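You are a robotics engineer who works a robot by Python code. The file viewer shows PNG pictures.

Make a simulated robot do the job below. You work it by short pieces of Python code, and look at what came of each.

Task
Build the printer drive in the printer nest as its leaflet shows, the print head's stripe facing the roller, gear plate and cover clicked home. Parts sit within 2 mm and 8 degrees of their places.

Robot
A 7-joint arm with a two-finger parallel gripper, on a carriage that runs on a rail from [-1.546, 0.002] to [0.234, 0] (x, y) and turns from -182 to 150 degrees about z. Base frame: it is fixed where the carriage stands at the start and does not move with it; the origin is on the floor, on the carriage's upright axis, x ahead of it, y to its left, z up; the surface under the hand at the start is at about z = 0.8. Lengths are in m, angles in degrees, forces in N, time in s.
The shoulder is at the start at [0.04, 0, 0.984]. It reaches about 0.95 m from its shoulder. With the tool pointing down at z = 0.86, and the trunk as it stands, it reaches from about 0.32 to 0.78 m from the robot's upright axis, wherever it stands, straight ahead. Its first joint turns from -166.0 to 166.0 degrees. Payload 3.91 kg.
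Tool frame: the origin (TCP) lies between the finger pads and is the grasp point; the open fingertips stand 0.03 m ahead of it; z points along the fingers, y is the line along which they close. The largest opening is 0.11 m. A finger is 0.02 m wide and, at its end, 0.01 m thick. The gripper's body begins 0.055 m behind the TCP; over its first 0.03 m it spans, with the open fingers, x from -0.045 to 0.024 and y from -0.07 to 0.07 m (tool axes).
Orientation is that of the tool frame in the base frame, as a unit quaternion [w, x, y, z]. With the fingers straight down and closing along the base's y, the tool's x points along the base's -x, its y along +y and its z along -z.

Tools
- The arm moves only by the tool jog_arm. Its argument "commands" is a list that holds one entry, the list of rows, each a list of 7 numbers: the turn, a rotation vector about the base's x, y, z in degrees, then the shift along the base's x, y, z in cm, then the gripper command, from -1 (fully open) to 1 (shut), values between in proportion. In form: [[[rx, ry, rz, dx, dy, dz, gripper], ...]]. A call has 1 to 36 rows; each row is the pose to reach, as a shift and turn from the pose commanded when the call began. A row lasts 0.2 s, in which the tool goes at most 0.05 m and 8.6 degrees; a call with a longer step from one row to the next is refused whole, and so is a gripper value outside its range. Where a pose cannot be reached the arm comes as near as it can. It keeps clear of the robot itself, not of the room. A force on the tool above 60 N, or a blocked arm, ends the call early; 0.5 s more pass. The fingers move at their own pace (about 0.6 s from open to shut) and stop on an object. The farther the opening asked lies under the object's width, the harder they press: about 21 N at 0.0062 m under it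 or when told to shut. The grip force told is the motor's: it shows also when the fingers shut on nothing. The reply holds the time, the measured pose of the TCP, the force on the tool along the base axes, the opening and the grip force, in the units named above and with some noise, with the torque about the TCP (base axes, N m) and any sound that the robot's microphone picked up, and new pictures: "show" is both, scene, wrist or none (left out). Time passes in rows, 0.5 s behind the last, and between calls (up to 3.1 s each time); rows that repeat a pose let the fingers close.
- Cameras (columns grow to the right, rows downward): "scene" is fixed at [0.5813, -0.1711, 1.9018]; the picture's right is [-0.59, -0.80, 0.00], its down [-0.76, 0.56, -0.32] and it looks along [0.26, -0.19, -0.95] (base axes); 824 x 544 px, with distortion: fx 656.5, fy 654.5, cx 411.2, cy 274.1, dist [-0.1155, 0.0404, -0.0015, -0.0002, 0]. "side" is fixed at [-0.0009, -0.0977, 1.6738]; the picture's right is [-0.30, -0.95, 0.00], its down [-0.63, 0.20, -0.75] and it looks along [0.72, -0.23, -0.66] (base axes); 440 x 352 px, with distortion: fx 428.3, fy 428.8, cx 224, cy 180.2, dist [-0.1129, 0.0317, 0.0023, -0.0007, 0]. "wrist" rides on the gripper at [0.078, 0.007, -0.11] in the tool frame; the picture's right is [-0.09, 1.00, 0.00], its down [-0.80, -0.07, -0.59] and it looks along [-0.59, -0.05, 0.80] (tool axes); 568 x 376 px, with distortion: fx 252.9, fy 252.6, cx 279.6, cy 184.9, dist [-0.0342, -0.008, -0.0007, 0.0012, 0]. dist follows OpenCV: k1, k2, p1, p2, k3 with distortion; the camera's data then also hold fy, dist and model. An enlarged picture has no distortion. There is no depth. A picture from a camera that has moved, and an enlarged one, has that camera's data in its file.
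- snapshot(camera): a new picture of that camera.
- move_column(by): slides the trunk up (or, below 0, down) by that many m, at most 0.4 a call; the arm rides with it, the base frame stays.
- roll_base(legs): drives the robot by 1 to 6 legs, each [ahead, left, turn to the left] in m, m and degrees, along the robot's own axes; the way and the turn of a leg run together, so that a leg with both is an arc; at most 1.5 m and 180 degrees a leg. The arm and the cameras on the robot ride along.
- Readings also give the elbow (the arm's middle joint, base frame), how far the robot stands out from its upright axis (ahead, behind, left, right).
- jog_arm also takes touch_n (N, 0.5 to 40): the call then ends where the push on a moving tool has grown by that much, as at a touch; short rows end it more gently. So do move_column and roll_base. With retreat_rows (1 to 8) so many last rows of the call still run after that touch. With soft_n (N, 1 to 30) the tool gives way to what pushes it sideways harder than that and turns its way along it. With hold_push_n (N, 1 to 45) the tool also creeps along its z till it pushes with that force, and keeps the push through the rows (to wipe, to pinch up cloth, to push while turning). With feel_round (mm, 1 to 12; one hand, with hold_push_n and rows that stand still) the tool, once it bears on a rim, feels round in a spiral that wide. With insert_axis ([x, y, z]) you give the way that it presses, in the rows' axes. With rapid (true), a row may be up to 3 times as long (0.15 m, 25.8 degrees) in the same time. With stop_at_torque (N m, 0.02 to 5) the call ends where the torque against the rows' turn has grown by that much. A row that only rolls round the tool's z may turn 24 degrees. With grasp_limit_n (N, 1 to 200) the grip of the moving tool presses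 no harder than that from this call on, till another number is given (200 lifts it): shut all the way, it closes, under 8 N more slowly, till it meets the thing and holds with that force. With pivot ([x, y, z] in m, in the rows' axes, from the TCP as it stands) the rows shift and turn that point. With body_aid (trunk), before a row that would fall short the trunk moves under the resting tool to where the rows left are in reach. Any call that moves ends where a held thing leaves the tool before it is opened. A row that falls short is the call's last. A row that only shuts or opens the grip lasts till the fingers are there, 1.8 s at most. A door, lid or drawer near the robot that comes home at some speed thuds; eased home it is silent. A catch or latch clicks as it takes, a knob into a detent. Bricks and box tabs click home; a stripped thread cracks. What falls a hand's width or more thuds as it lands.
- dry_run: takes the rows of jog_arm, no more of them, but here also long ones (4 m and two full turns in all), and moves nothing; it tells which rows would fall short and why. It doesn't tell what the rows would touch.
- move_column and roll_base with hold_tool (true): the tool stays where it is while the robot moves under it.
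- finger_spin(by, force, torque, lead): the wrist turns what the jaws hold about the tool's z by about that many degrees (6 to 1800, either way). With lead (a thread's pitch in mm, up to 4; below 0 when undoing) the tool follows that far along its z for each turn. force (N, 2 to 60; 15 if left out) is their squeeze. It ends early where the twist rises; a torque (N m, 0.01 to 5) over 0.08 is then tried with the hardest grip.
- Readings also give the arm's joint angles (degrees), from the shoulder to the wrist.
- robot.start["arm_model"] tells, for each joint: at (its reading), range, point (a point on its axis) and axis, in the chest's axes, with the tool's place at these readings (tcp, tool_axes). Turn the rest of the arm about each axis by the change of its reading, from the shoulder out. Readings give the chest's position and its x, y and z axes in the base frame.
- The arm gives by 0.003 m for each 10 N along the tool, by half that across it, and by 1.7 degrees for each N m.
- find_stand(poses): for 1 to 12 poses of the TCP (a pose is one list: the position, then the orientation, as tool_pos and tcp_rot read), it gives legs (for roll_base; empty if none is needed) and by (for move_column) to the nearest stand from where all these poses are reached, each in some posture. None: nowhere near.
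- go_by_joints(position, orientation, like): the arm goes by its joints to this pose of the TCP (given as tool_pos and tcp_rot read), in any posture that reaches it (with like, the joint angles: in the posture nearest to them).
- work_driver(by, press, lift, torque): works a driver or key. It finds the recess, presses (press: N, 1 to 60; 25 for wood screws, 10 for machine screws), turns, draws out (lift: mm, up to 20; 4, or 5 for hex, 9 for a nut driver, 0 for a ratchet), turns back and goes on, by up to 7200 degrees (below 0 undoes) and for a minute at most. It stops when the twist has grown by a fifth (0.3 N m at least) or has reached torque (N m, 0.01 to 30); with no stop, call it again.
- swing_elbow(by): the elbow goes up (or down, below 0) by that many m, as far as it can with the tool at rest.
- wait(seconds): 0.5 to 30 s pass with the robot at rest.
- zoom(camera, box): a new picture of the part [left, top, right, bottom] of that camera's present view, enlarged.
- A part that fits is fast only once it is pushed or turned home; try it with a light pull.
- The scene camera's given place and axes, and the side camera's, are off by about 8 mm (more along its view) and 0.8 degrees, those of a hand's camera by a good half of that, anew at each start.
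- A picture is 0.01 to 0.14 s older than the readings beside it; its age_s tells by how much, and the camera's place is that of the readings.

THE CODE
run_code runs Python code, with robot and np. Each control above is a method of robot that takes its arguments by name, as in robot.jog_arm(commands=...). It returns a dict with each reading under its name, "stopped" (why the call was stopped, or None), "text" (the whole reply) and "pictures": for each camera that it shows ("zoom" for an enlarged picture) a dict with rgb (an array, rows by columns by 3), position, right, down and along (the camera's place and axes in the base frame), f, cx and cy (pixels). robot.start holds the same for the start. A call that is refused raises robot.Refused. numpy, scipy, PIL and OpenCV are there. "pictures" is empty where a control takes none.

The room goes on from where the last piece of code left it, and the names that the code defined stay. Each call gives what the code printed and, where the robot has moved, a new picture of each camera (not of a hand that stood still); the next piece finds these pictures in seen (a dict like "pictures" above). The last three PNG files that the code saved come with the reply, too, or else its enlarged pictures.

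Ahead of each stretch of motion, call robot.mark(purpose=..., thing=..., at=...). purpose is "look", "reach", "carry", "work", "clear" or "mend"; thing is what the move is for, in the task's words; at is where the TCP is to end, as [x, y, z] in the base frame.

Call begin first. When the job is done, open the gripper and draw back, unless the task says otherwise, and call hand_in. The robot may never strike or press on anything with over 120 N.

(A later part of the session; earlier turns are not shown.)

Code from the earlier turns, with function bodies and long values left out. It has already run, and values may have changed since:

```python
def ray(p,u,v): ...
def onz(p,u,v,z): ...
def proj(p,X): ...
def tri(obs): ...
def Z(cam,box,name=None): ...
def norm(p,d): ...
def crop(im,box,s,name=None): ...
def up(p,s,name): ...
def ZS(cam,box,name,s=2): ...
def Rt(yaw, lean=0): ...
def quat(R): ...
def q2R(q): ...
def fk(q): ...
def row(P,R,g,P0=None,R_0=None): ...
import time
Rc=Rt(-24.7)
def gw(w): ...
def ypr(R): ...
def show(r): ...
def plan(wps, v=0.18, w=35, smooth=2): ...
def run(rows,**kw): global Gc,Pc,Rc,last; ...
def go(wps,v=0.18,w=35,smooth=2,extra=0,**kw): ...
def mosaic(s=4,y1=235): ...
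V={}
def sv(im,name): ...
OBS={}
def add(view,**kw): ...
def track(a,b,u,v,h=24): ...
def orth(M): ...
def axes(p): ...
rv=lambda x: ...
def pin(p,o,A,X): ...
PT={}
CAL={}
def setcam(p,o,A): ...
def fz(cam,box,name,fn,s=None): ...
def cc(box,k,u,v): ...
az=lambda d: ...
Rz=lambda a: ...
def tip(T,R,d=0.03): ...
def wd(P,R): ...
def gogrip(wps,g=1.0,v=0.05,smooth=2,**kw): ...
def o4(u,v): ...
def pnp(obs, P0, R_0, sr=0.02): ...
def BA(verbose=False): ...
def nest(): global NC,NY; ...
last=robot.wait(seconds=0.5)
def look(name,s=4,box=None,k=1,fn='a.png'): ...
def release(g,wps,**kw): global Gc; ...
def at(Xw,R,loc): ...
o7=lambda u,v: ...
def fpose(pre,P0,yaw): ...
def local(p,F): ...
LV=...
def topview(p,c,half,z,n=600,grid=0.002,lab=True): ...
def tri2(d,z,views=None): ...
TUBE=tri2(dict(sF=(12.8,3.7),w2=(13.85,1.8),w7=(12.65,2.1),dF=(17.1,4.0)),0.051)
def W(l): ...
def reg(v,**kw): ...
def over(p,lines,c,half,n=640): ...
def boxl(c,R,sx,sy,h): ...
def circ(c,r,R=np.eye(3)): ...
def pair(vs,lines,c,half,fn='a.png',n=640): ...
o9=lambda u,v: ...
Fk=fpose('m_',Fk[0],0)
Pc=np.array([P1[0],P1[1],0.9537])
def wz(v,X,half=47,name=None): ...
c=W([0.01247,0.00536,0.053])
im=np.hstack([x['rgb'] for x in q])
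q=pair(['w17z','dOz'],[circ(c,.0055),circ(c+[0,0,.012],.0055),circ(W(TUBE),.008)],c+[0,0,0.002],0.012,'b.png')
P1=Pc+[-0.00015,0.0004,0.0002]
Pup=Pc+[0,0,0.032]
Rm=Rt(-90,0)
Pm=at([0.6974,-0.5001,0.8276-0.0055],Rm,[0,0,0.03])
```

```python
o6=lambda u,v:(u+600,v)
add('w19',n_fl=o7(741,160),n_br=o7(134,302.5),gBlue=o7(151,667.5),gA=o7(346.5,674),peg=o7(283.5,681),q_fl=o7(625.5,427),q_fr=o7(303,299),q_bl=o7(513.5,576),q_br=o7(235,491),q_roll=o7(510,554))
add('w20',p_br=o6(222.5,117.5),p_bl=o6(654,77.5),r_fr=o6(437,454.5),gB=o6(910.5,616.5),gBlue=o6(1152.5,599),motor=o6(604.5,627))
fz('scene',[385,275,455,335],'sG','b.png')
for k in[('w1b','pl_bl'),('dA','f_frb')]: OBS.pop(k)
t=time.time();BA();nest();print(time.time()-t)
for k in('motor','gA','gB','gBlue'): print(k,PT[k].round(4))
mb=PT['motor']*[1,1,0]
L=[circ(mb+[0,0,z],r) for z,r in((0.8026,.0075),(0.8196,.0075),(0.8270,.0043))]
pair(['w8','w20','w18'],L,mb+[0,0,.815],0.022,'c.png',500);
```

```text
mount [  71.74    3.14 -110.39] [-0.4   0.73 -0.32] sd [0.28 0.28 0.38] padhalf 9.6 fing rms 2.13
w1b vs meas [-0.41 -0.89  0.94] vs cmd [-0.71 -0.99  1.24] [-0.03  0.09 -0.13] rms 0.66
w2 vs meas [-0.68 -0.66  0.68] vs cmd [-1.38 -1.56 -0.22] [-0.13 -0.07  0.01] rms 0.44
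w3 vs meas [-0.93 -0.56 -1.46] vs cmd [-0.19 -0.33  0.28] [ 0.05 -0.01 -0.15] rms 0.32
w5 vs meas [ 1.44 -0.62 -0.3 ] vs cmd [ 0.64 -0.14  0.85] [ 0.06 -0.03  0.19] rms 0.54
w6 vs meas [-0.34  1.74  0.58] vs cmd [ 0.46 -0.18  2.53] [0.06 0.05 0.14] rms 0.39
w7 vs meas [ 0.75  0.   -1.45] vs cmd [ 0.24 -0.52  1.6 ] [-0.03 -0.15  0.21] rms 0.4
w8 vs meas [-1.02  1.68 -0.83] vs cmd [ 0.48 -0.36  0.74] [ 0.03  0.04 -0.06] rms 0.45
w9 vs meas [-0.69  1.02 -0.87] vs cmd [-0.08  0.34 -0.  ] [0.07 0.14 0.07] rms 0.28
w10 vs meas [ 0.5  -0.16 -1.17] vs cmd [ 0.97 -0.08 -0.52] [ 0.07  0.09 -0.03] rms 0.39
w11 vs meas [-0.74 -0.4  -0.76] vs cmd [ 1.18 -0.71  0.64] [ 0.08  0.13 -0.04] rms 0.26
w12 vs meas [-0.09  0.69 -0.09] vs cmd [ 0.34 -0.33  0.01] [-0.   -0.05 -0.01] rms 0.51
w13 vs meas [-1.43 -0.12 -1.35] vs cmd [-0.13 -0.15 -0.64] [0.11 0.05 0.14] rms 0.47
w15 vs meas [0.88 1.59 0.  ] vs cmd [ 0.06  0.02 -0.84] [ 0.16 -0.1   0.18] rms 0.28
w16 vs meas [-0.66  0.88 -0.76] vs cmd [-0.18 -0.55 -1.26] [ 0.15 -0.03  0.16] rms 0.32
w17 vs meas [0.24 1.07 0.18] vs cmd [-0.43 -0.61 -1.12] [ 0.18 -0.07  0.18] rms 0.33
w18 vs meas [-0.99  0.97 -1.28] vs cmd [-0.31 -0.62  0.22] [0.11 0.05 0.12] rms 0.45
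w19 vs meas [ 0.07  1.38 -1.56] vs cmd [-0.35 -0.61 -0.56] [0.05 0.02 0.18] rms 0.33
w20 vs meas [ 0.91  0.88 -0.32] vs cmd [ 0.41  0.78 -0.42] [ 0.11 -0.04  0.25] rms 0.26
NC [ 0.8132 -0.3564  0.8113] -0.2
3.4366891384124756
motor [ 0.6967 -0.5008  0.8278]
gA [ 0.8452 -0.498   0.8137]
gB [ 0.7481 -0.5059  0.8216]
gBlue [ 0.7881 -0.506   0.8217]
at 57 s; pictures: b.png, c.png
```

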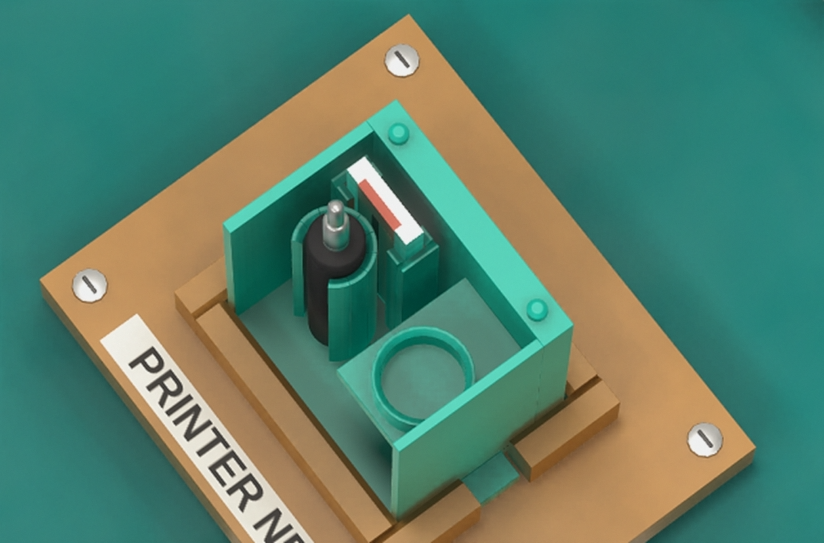

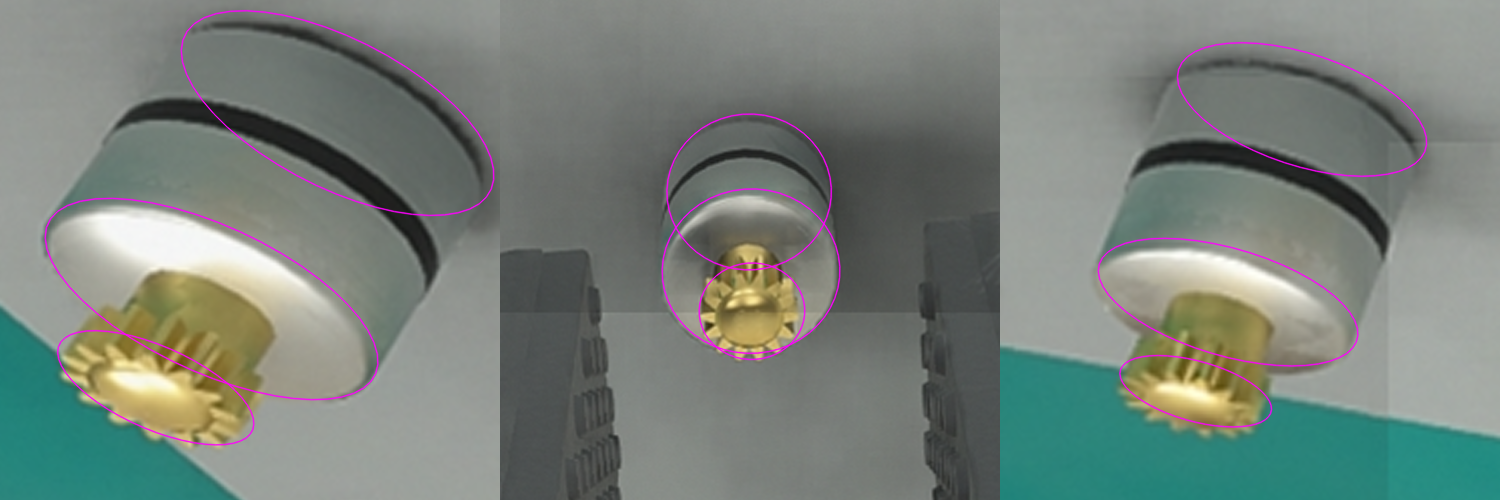

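```python
add('sG',n_fl=(89.5,285.5),n_bl=(402,59.5),n_br=(705,439),q_fl=(223,222),q_bl=(396,99),q_br=(573,326),q_fr=(399,450),q_roll=(335,207))
Fk=fpose('q_',Fk[0],0)
print('roller tip local',(Fk[1].T@(tri([(V[v],*OBS[(v,'q_roll')]) for v in('sG','w19')])[0]-Fk[0])*1000).round(1))
e=CAL['Tw20'][0]-V['w20']['Pc']
Pm=at([PT['motor'][0],PT['motor'][1],0.8222],Rm,[0,0,0.03])-e
gogrip([(Pm,Rm,gw(0.017))],v=0.03,grasp_limit_n=15)
look('w21',box=(900,300,1500,800))
LV['sG']=local(V['sG'],Fk);LV['w19']=local(V['w19'],Fk)
sv(np.hstack([topview(LV[v],(-0.016,0.006),0.013,0.0507,n=520) for v in('sG','w19')]),'b.png')
```

```text
pose [ 0.8136 -0.3565  0.811 ] zyx [-0.62  0.01  0.03] sd mm [0.09 0.11 0.16] res [ 1.2 -0.8  1.4 -0.7 -0.   1.1 -0.7  0.3 -0.4  0.9  1.3 -0.5  1.6 -2.
 -0.2  2.2]
roller tip local [12.1  5.3 81.5]
time: 59.7 | tool_pos: [0.697, -0.5024, 0.8534] | wrist_force: [0.2, 0.1, 0.0] | torque: [-0.01, 0.0, 0.03] | width: 0.0051 | gripper_force: 13.2 | joint angles: [23.7, 56.5, -1.2, 72.0, 1.4, 51.6, 39.8] | joints allow a turn about the tool's z of: [160.0, -240.0] | chest position: [0.2382, -0.0004, 1.0741]
   ypr [-8.968e+01 -8.000e-02  8.000e-02] cmd [ 0.6963 -0.5016  0.8526] err mm [ 0.7 -0.8  0.8] stopped None
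at 60 s; pictures: scene, wrist, side, a.png, b.png
```

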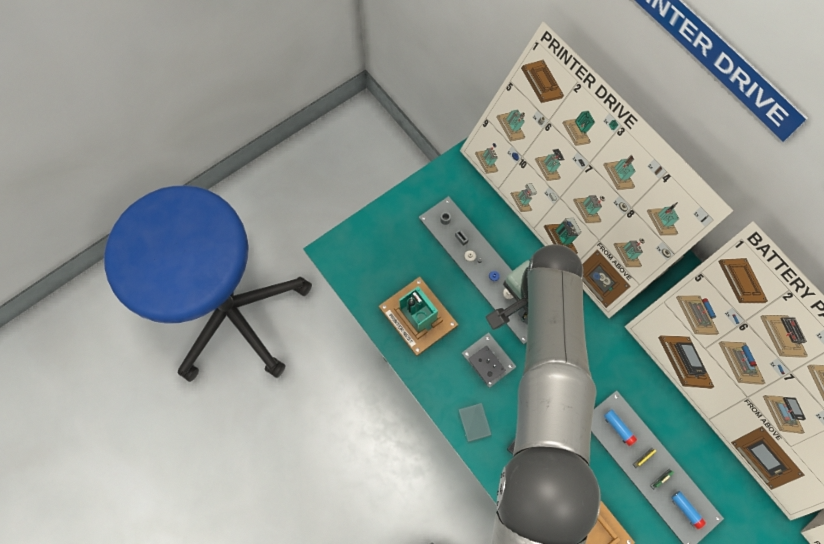

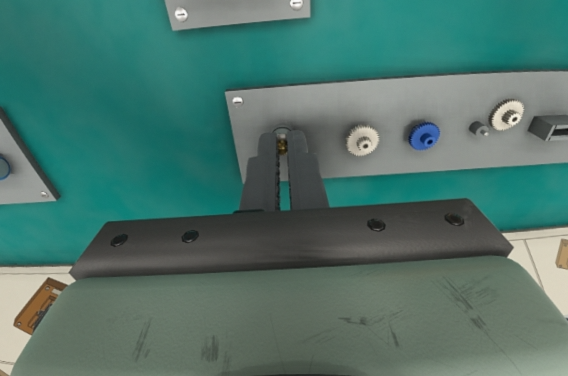

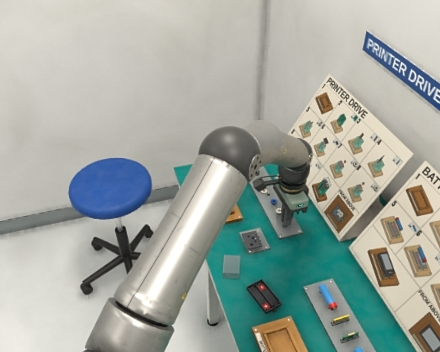

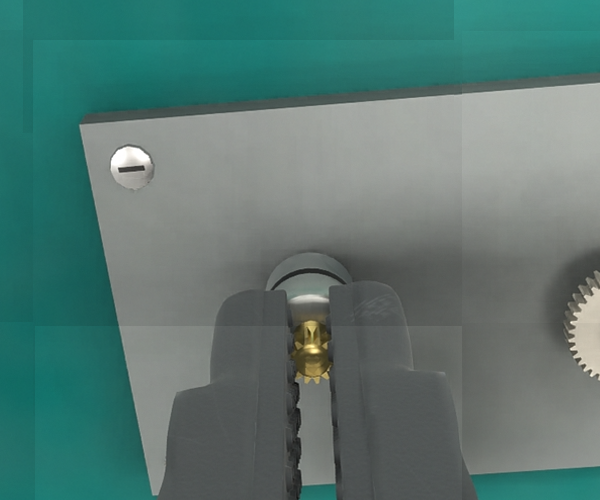

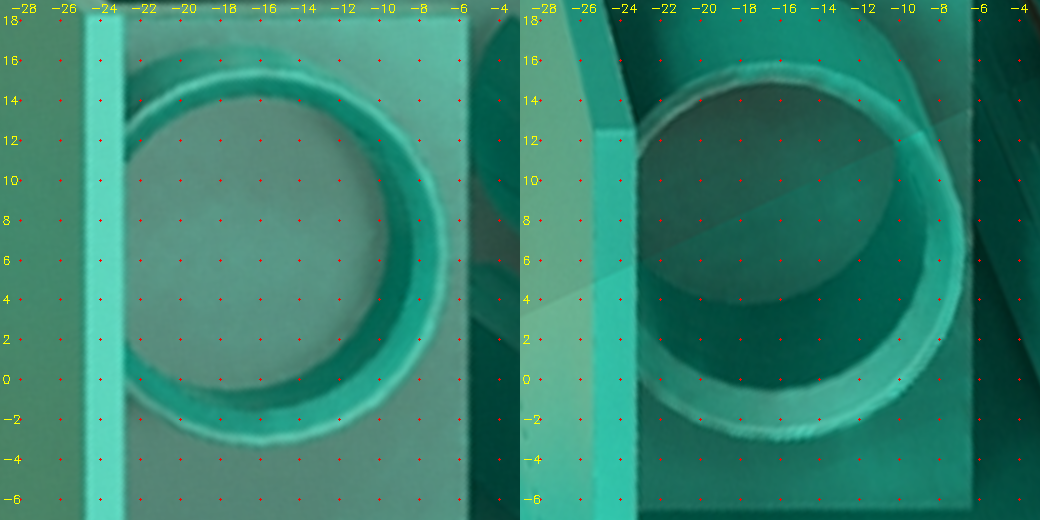

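```python
CUP=np.array([-0.01595,0.0063,0.0507])
MB=np.array([PT['motor'][0],PT['motor'][1],0.803])
Pt=Pc+W([CUP[0],CUP[1],0.063])-MB+[0,0.0006,0]
robot.mark(purpose='carry',thing='motor',at=(Pt-[0,0,0.02]).tolist())
go([(Pc+[0,0,0.02],Rm,1,0.06),(Pc+[0.035,0.05,0.082],Rm,1),(Pt+[0,0,0.012],Rm,1),(Pt,Rm,1,0.015)],v=0.13,smooth=2)
look('w22',box=(700,0,1700,900))
fz('side',[185,165,259,225],'dQ','b.png');
```

```text
time: 63.0 | tool_pos: [0.797, -0.3511, 0.9243] | wrist_force: [-0.3, -0.5, -0.3] | torque: [0.01, 0.01, -0.02] | width: 0.0051 | gripper_force: 13.4 | joint angles: [7.7, 47.1, -0.4, 78.1, 0.6, 54.9, 56.8] | joints allow a turn about the tool's z of: [150.0, -260.0] | chest position: [0.2382, -0.0004, 1.0744]
   ypr [-89.68  -0.16   0.  ] cmd [ 0.7973 -0.3503  0.9236] err mm [-0.3 -0.8  0.7] stopped None
at 63 s; pictures: scene, wrist, side, a.png, b.png
```

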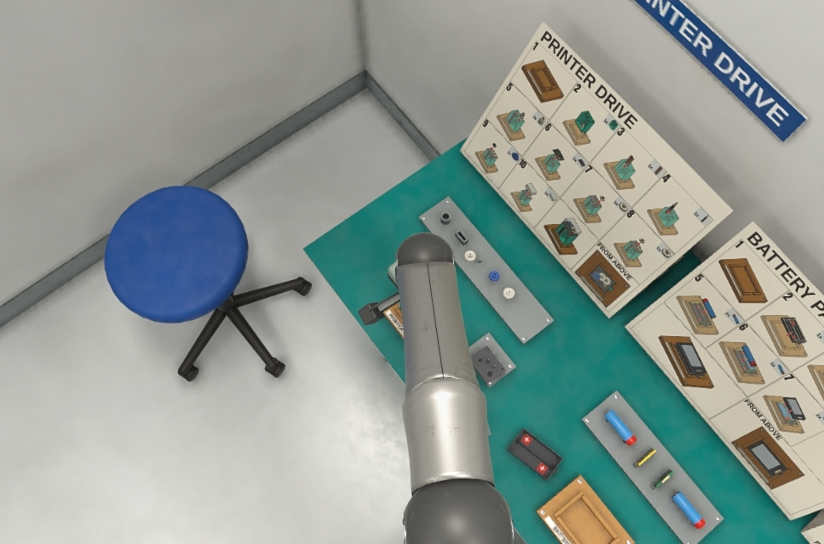

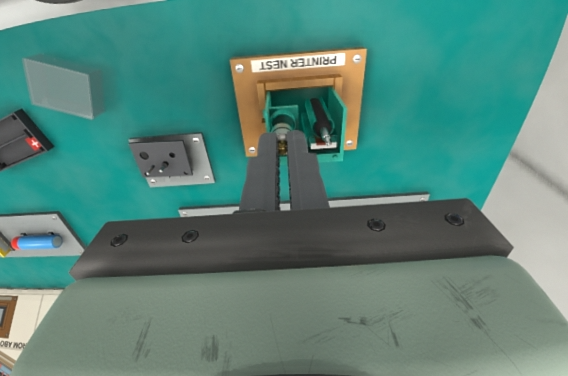

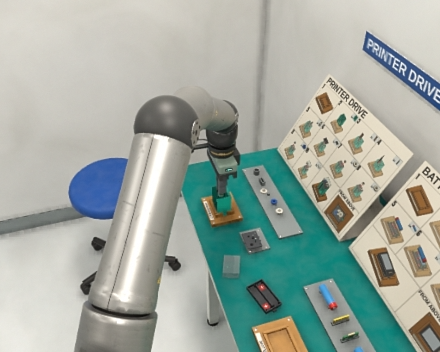

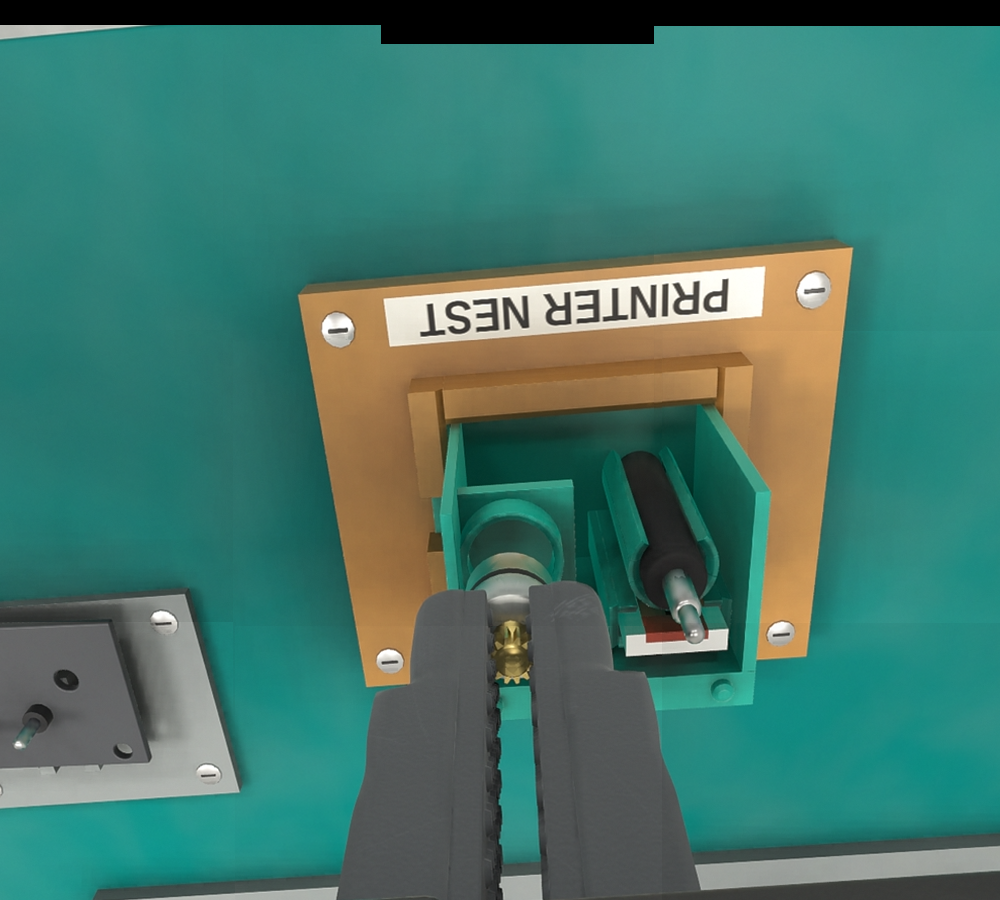

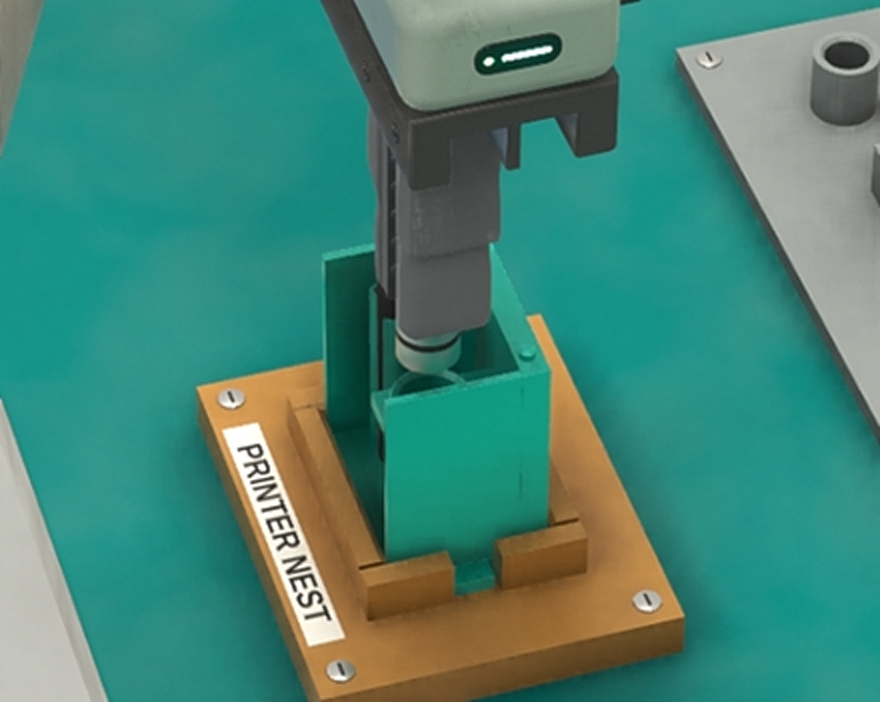

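```python
e=reg('w22',n_fr=o7(337.5,330.5),n_fl=o7(814,290.5),n_bl=o7(781,635),n_br=o7(389.5,663),p_fl=o7(163,623.5),p_bl=o7(208,775),pl_bl=o7(147,763),pl_fl=o7(115,623),pl_pin2=o7(19,745))
c=W([CUP[0],CUP[1],0.063])
wz('w22',c,30);fz('side',[209,183,233,207],'dQz',None)
q=pair(['w22z','dQz'],[circ(c,.0075),circ(c+[0,0,.0075],.0075),circ(W(CUP),.0095)]+boxl(W([0,0,.061]),Fk[1],.0538,.0399,0),c+[0,0,-0.003],0.016)
```

```text
w22 true-cmd [ 0.11 -0.24 -0.03] [0.15 0.02 0.19] res {'n_fr': 0.6, 'n_fl': 0.3, 'n_bl': 0.4, 'n_br': 0.6, 'p_fl': 0.4, 'p_bl': 0.2, 'pl_bl': 1.2, 'pl_fl': 6.9, 'pl_pin2': 0.8}
at 63 s; pictures: a.png
```

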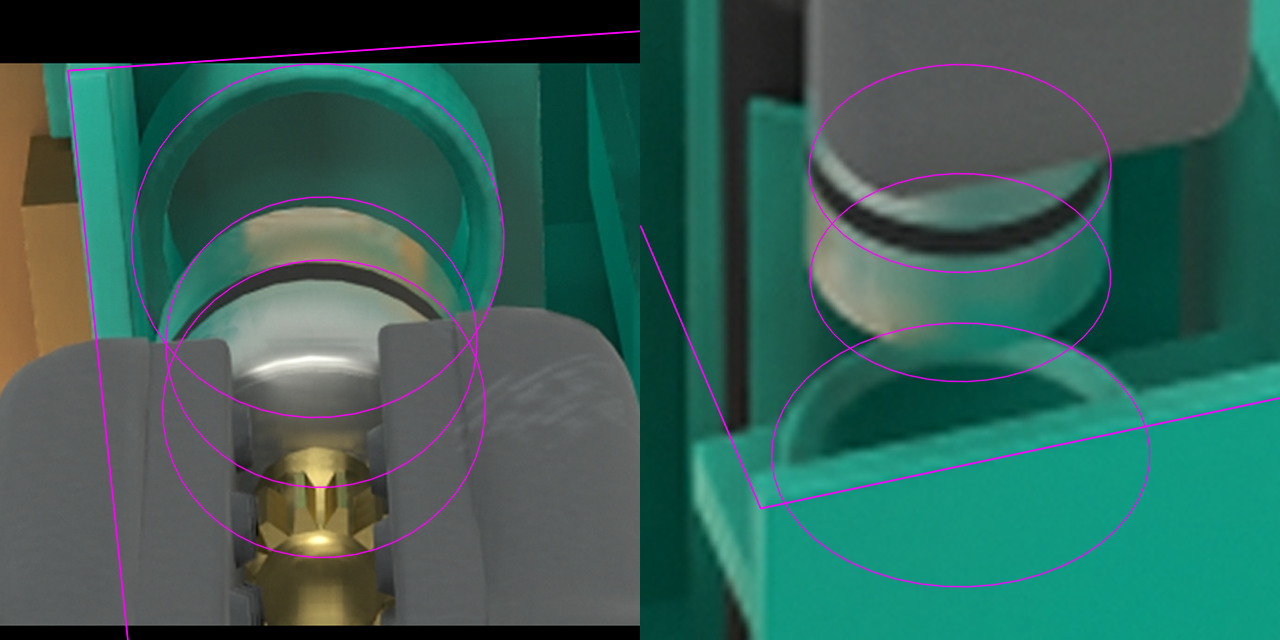

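```python
OBS.pop(('w22','pl_fl'))
def down(wps,**kw):
    global Pc
    pts=np.array([Pc]+[w[0] for w in wps]);ez=last['tool_pos'][2]-Pc[2]
    r=go(wps,**kw)
    if r['stopped']:
        z=r['tool_pos'][2]-0.5*(ez+0.0005);pts=pts[1:][::-1]
        Pc=np.array([np.interp(z,pts[:,2],pts[:,0]),np.interp(z,pts[:,2],pts[:,1]),z]);print('Pc now',Pc.round(4))
    return r
P1=Pc+[0.0006,-0.0001,-0.008]
r=down([(P1,Rc,1,0.02),(P1+[0,0,-0.0135],Rc,1,0.011)],touch_n=5)
look('w23',box=(900,200,1700,900))
fz('side',[185,165,259,225],'dR','b.png');
```

```text
time: 65.4 | tool_pos: [0.7979, -0.3509, 0.9038] | wrist_force: [-0.8, -0.9, 3.9] | torque: [0.0, 0.1, 0.0] | width: 0.0051 | gripper_force: 12.8 | joint angles: [7.5, 48.9, -0.6, 78.1, 0.6, 53.0, 56.8] | joints allow a turn about the tool's z of: [150.0, -260.0] | chest position: [0.2379, -0.0003, 1.0745]
   ypr [-89.68  -0.     0.  ] cmd [ 0.7979 -0.3504  0.9021] err mm [-0.  -0.5  1.7] stopped None
at 65 s; pictures: scene, wrist, side, a.png, b.png
```

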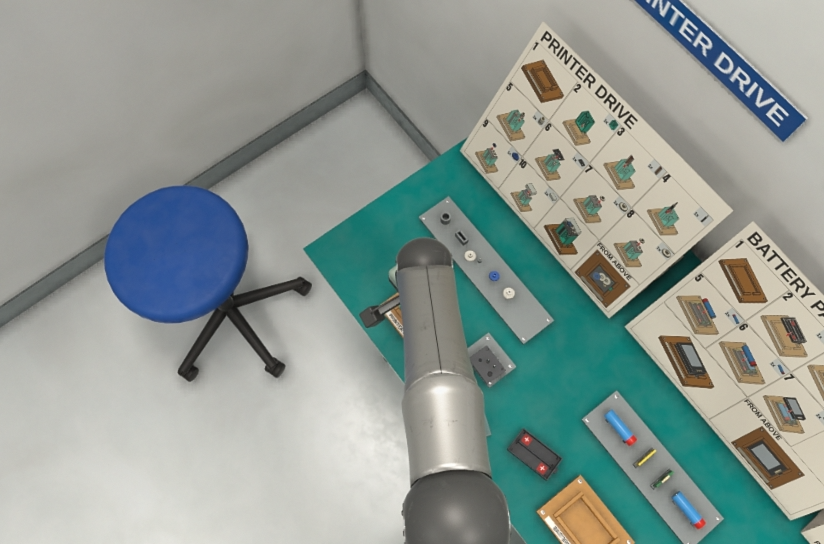

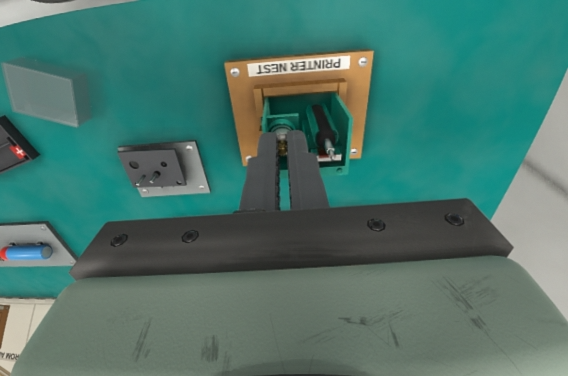

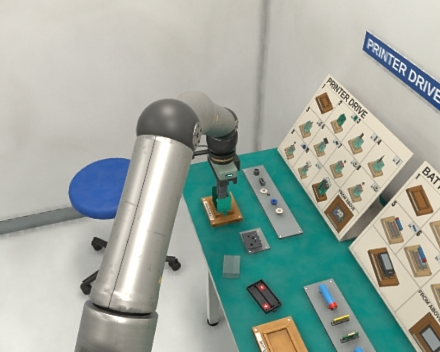

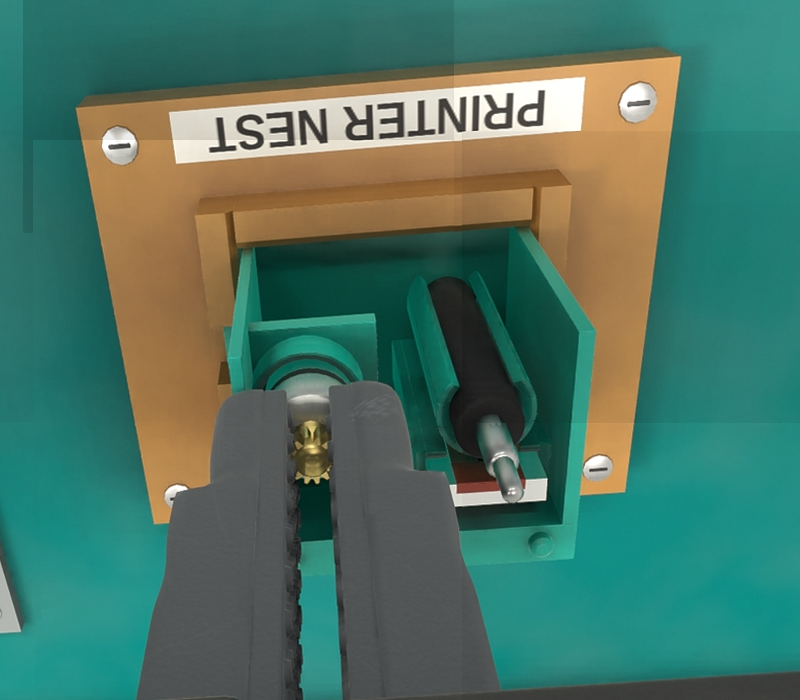

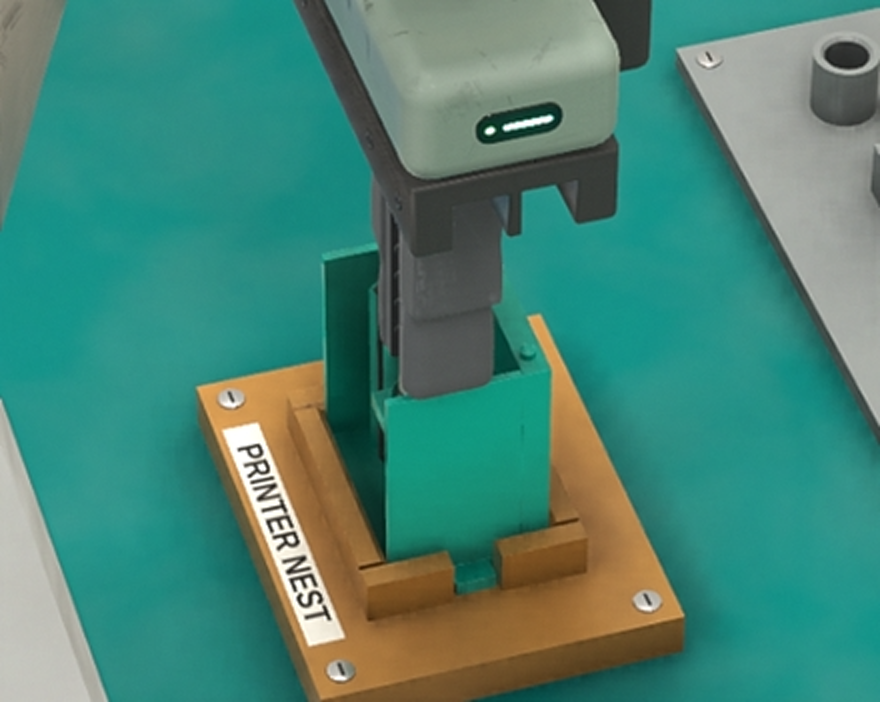

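```python
Pup=Pc+[0,0,0.022]
robot.mark(purpose='clear',thing='motor',at=Pup.tolist())
release(gw(0.013),[(Pup,Rc,gw(0.013))],v=0.06,smooth=1)
look('w24',box=(900,200,1700,900),fn='b.png')
PLC=np.mean([PT[k] for k in('pl_bl','pl_br','pl_fr','pl_fl')],0);ply=az(PT['pl_fl']+PT['pl_bl']-PT['pl_fr']-PT['pl_br']);print(PLC,ply)
Rp=Rt(ply-90.2,0);Pp=at(PLC-[0,0,0.0027],Rp,[0,0,0.03])
robot.mark(purpose='reach',thing='gear plate',at=Pp.tolist())
go([(Pc+[-0.05,-0.015,-0.002],Rp,gw(0.035)),(Pp+[0.003,0.001,0.028],Rp,gw(0.068)),(Pp+[0,0,0.012],Rp,gw(0.068),0.03)],v=0.13,smooth=3)
look('w25',box=(600,0,1900,900))
fz('side',[218,212,292,272],'dS','c.png');
```

```text
time: 67.2 | tool_pos: [0.7982, -0.3509, 0.9254] | wrist_force: [0.5, 0.1, 0.5] | torque: [0.0, 0.03, 0.0] | width: 0.0127 | gripper_force: 0.0 | joint angles: [7.5, 47.3, -0.6, 77.6, 0.7, 55.1, 56.7] | joints allow a turn about the tool's z of: [140.0, -260.0] | chest position: [0.2382, -0.0004, 1.0744]
   ypr [-89.68  -0.16   0.16] cmd [ 0.7979 -0.3504  0.9241] err mm [ 0.3 -0.5  1.3] stopped None
[ 0.67314319 -0.39571774  0.81407519] -1.984288925612627
time: 69.9 | tool_pos: [0.6728, -0.3954, 0.8526] | wrist_force: [0.2, 0.5, -0.5] | torque: [-0.01, -0.02, 0.01] | width: 0.0689 | gripper_force: 0.0 | joint angles: [17.9, 44.9, -1.4, 96.4, 1.9, 38.5, 46.8] | joints allow a turn about the tool's z of: [170.0, -260.0] | chest position: [0.2381, -0.0004, 1.0744]
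   ypr [-91.94  -0.16   0.16] cmd [ 0.6731 -0.3957  0.8534] err mm [-0.3  0.3 -0.8] stopped None
at 70 s; pictures: scene, wrist, side, b.png, a.png, c.png
```

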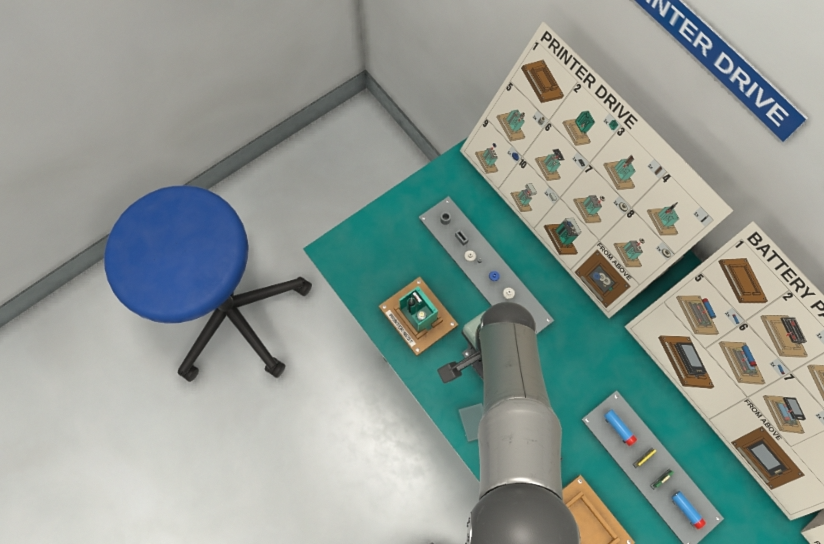

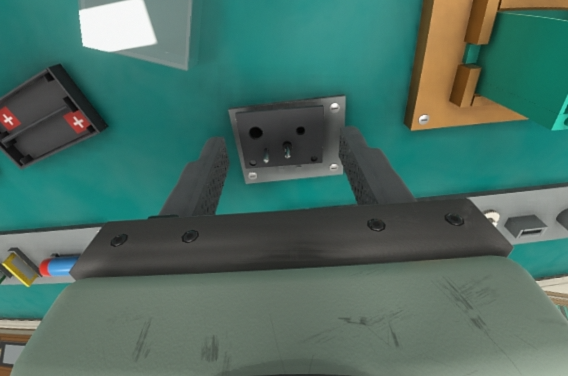

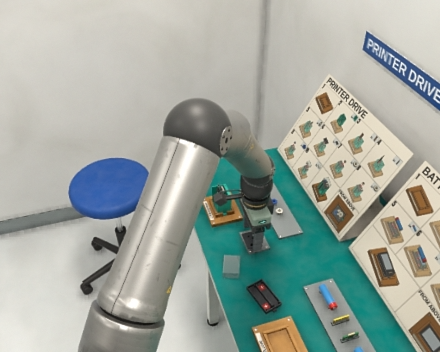

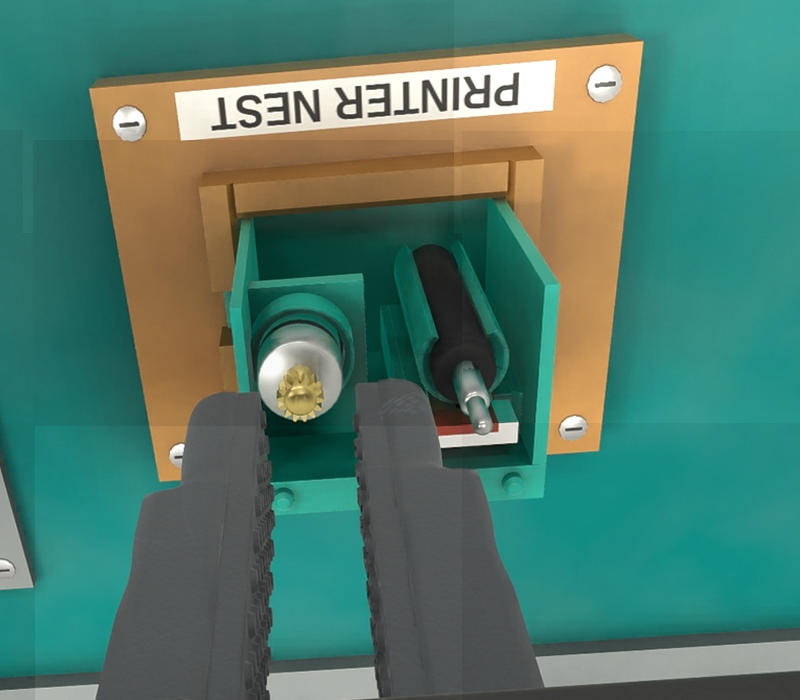

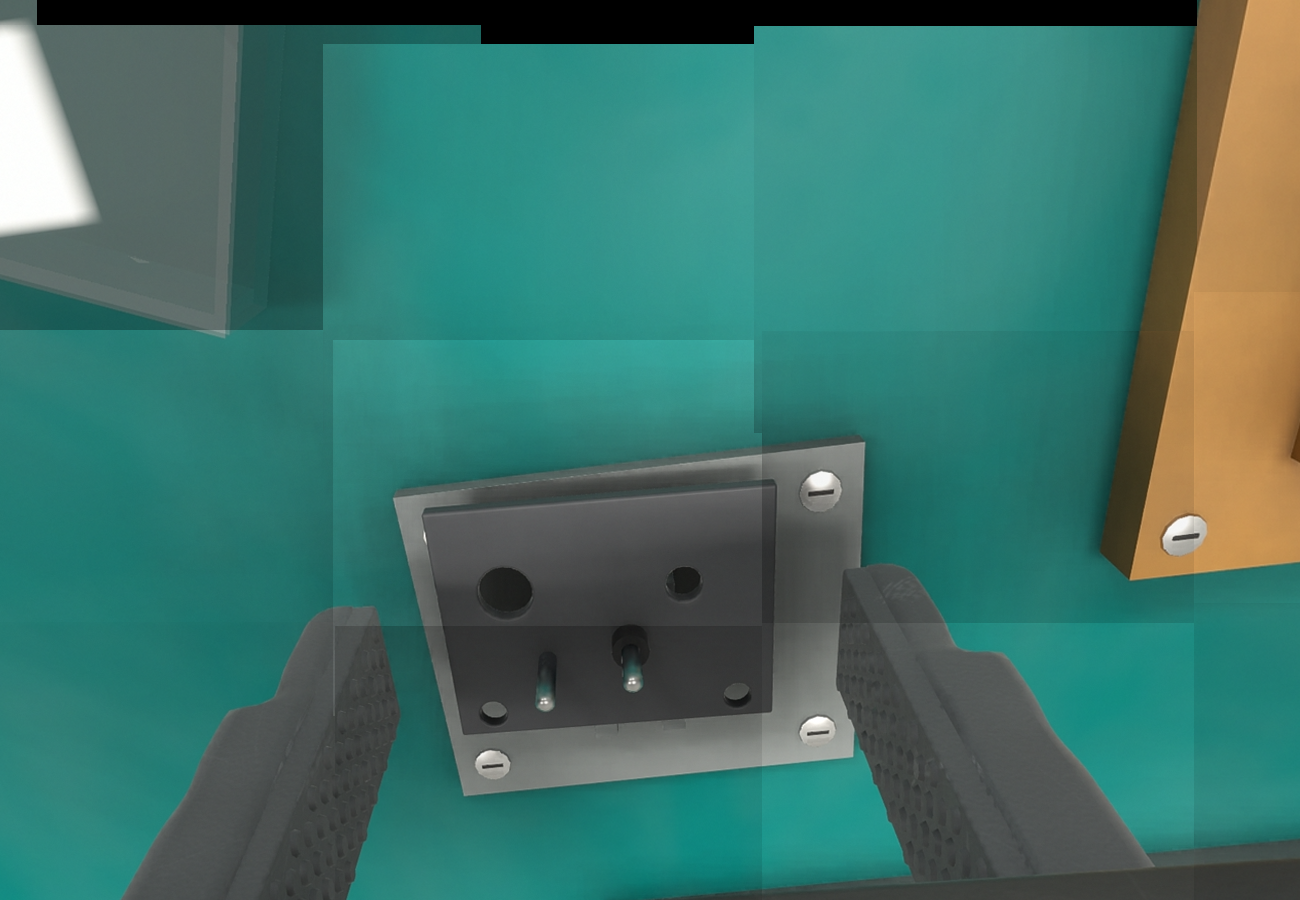

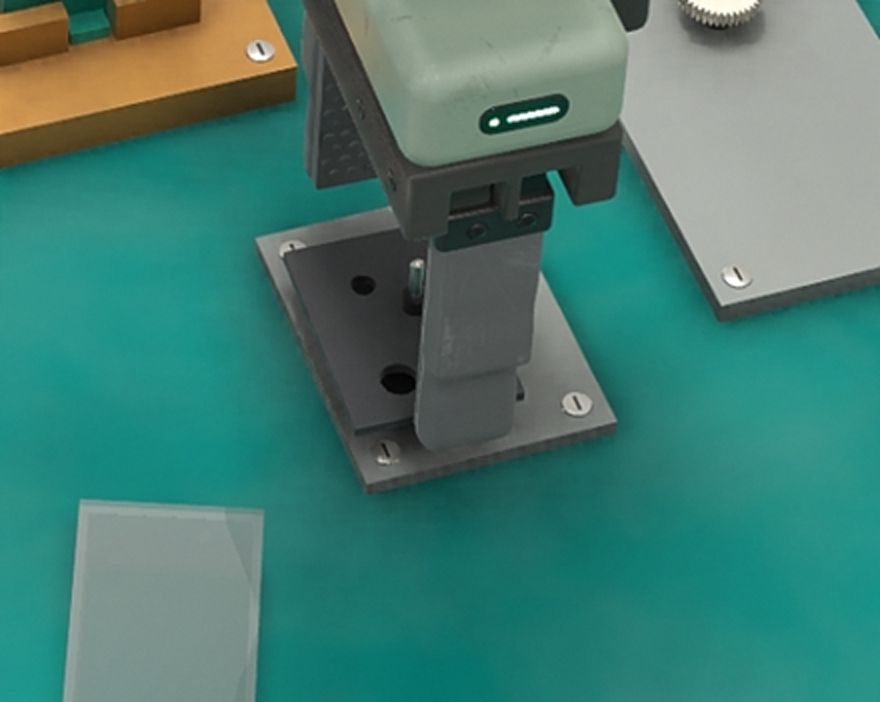

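```python
o92=lambda u,v:(u+900,v+200)
reg('w24',n_fr=o92(128.5,124.5),n_fl=o92(605,84.5),n_bl=o92(573.5,429.5))
e=reg('w25',p_fl=o6(820.5,492.5),p_bl=o6(818,733),p_br=o6(492.5,766.5),n_br=o6(1185.5,537),pl_fl=o6(776.5,485),pl_bl=o6(772,711.5),pl_br=o6(463,735),pl_fr=o6(422.5,515),pl_pin1=o6(545,704),pl_pin2=o6(633.5,685),c_bl=o6(227,338))
PM=dict(fl=(.0269,.01995,0),fr=(-.0269,.01995,0),bl=(.0269,-.01995,0),br=(-.0269,-.01995,0))
Fp=pnp([(V[v],PM[k[3:]],OBS[(v,k)]) for v,k in OBS if k[:3]=='pl_' and k[3:] in PM],PLC,Rz(-2),sr=np.array([.001,.001,.1]))
a=np.hstack([topview(local(V[v],Fp),(0,0),0.029,0,n=700) for v in('sD','w25')]);sv((255*(a/255.)**0.7).astype(np.uint8),'a.png')
pair(['w6','w18'],boxl(Fp[0],Fp[1],.0538,.0399,-.003),Fp[0]+Fp[1]@[.027,.01,0],0.015,'b.png',500)
fz('scene',[385,275,455,335],'sH','c.png');
```

```text
w24 true-cmd [ 1.04 -1.16  0.09] [ 0.07 -0.09  0.2 ] res {'n_fr': 0.4, 'n_fl': 0.1, 'n_bl': 0.2}
w25 true-cmd [0.59 0.09 0.66] [ 0.14 -0.1   0.08] res {'p_fl': 1.2, 'p_bl': 0.4, 'p_br': 0.7, 'n_br': 0.5, 'pl_fl': 0.7, 'pl_bl': 3.8, 'pl_br': 1.5, 'pl_fr': 1.5, 'pl_pin1': 0.6, 'pl_pin2': 0.8, 'c_bl': 3.5}
pose [ 0.6731 -0.3957  0.8142] zyx [-2.19  0.01  0.07] sd mm [0.04 0.05 0.1 ] res [-1.2 -1.9 -0.3 -0.6  2.3  0.4  0.8 -0.7 -0.3  4.3 -0.5  0.9 -1.3 -0.3
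 -1.5  0.6 -1.5 -3.1  0.1 -0.7 -0.5 -3.   3.3  3.8  0.9 -0.8  4.1  2.6
 -0.  -1.5  4.7  1.   2.8  0.  -0.1 -1.4 -0.5  2.1 -0.6  1.  -2.4 -2.3]
at 70 s; pictures: a.png, b.png, c.png
```

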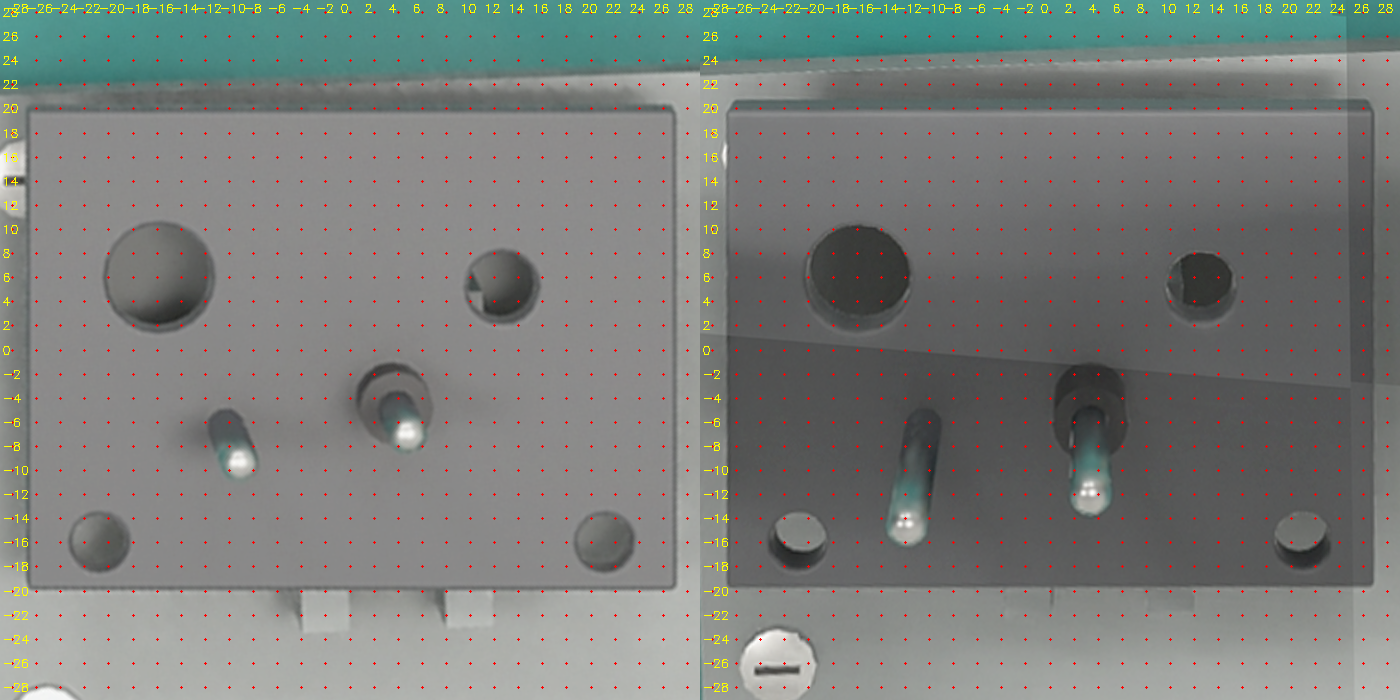

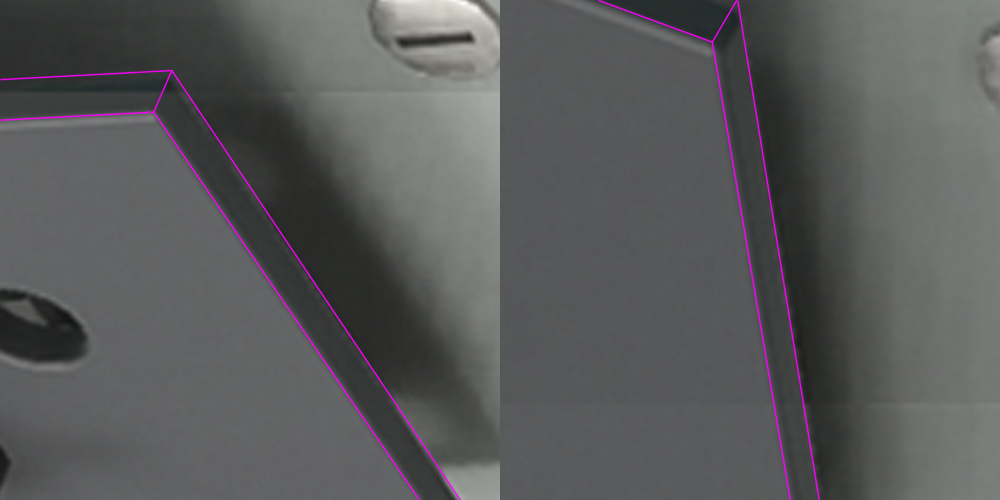

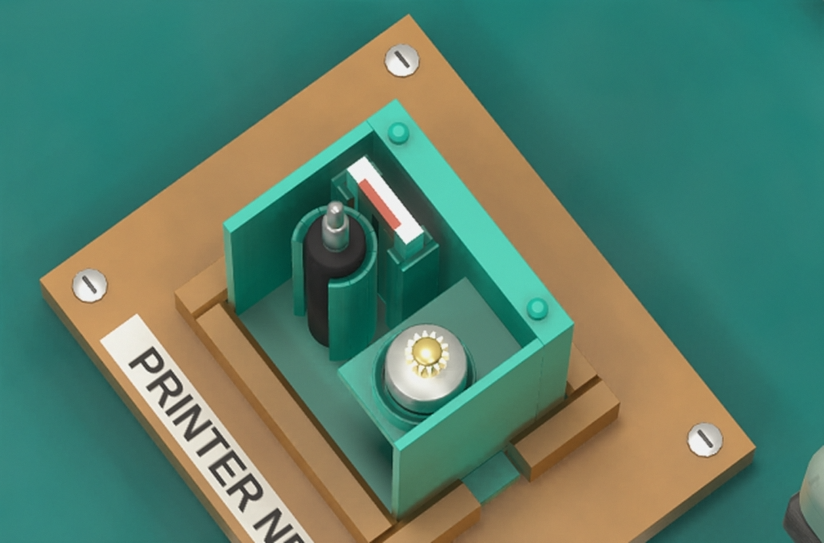

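```python
for k in[k for k in OBS if k[1] in('pl_bl','pl_br','pl_fl','pl_fr')]: OBS.pop(k)
add('sH',s_fl=(223,222),s_bl=(396,99),s_br=(574,324.5),s_fr=(400,449),s_roll=(335.5,208),s_mot=(427,350))
add('w24',s_fl=o92(559.5,283),s_fr=o92(230.5,308),s_bl=o92(543,498),s_roll=o92(484,428),s_mot=o92(301,399))
Fk=fpose('s_',Fk[0],0)
for k in('s_roll','s_mot'): print(k,(Fk[1].T@(tri([(V[v],*OBS[(v,k)]) for v in('sH','w24')])[0]-Fk[0])*1000).round(1))
Rp=Rt(-92.3,0)
Pp=at(Fp[0]-[0,0,0.0028],Rp,[0,0,0.03])-e
gogrip([(Pp,Rp,gw(0.062))],v=0.025,grasp_limit_n=200)
look('w26',box=(900,300,1600,900));
```

```text
pose [ 0.8137 -0.3567  0.8109] zyx [-0.46  0.01  0.01] sd mm [0.1  0.12 0.31] res [-0.1  0.7  1.1 -1.3  1.  -1.5 -0.3  2.6  1.2  0.6 -0.5 -0.8  0.5 -0.7]
s_roll [11.8  5.4 81.6]
s_mot [-16.2   5.8  67.5]
time: 72.1 | tool_pos: [0.6711, -0.3971, 0.841] | wrist_force: [0.4, 0.1, -0.4] | torque: [-0.04, 0.03, 0.01] | width: 0.053 | gripper_force: 21.5 | joint angles: [17.9, 46.2, -1.5, 96.6, 2.1, 37.1, 46.8] | joints allow a turn about the tool's z of: [170.0, -270.0] | chest position: [0.2382, -0.0004, 1.0744]
   ypr [-91.94  -0.16   0.16] cmd [ 0.6725 -0.3958  0.8407] err mm [-1.4 -1.3  0.3] stopped None
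at 72 s; pictures: scene, wrist, side, a.png
```

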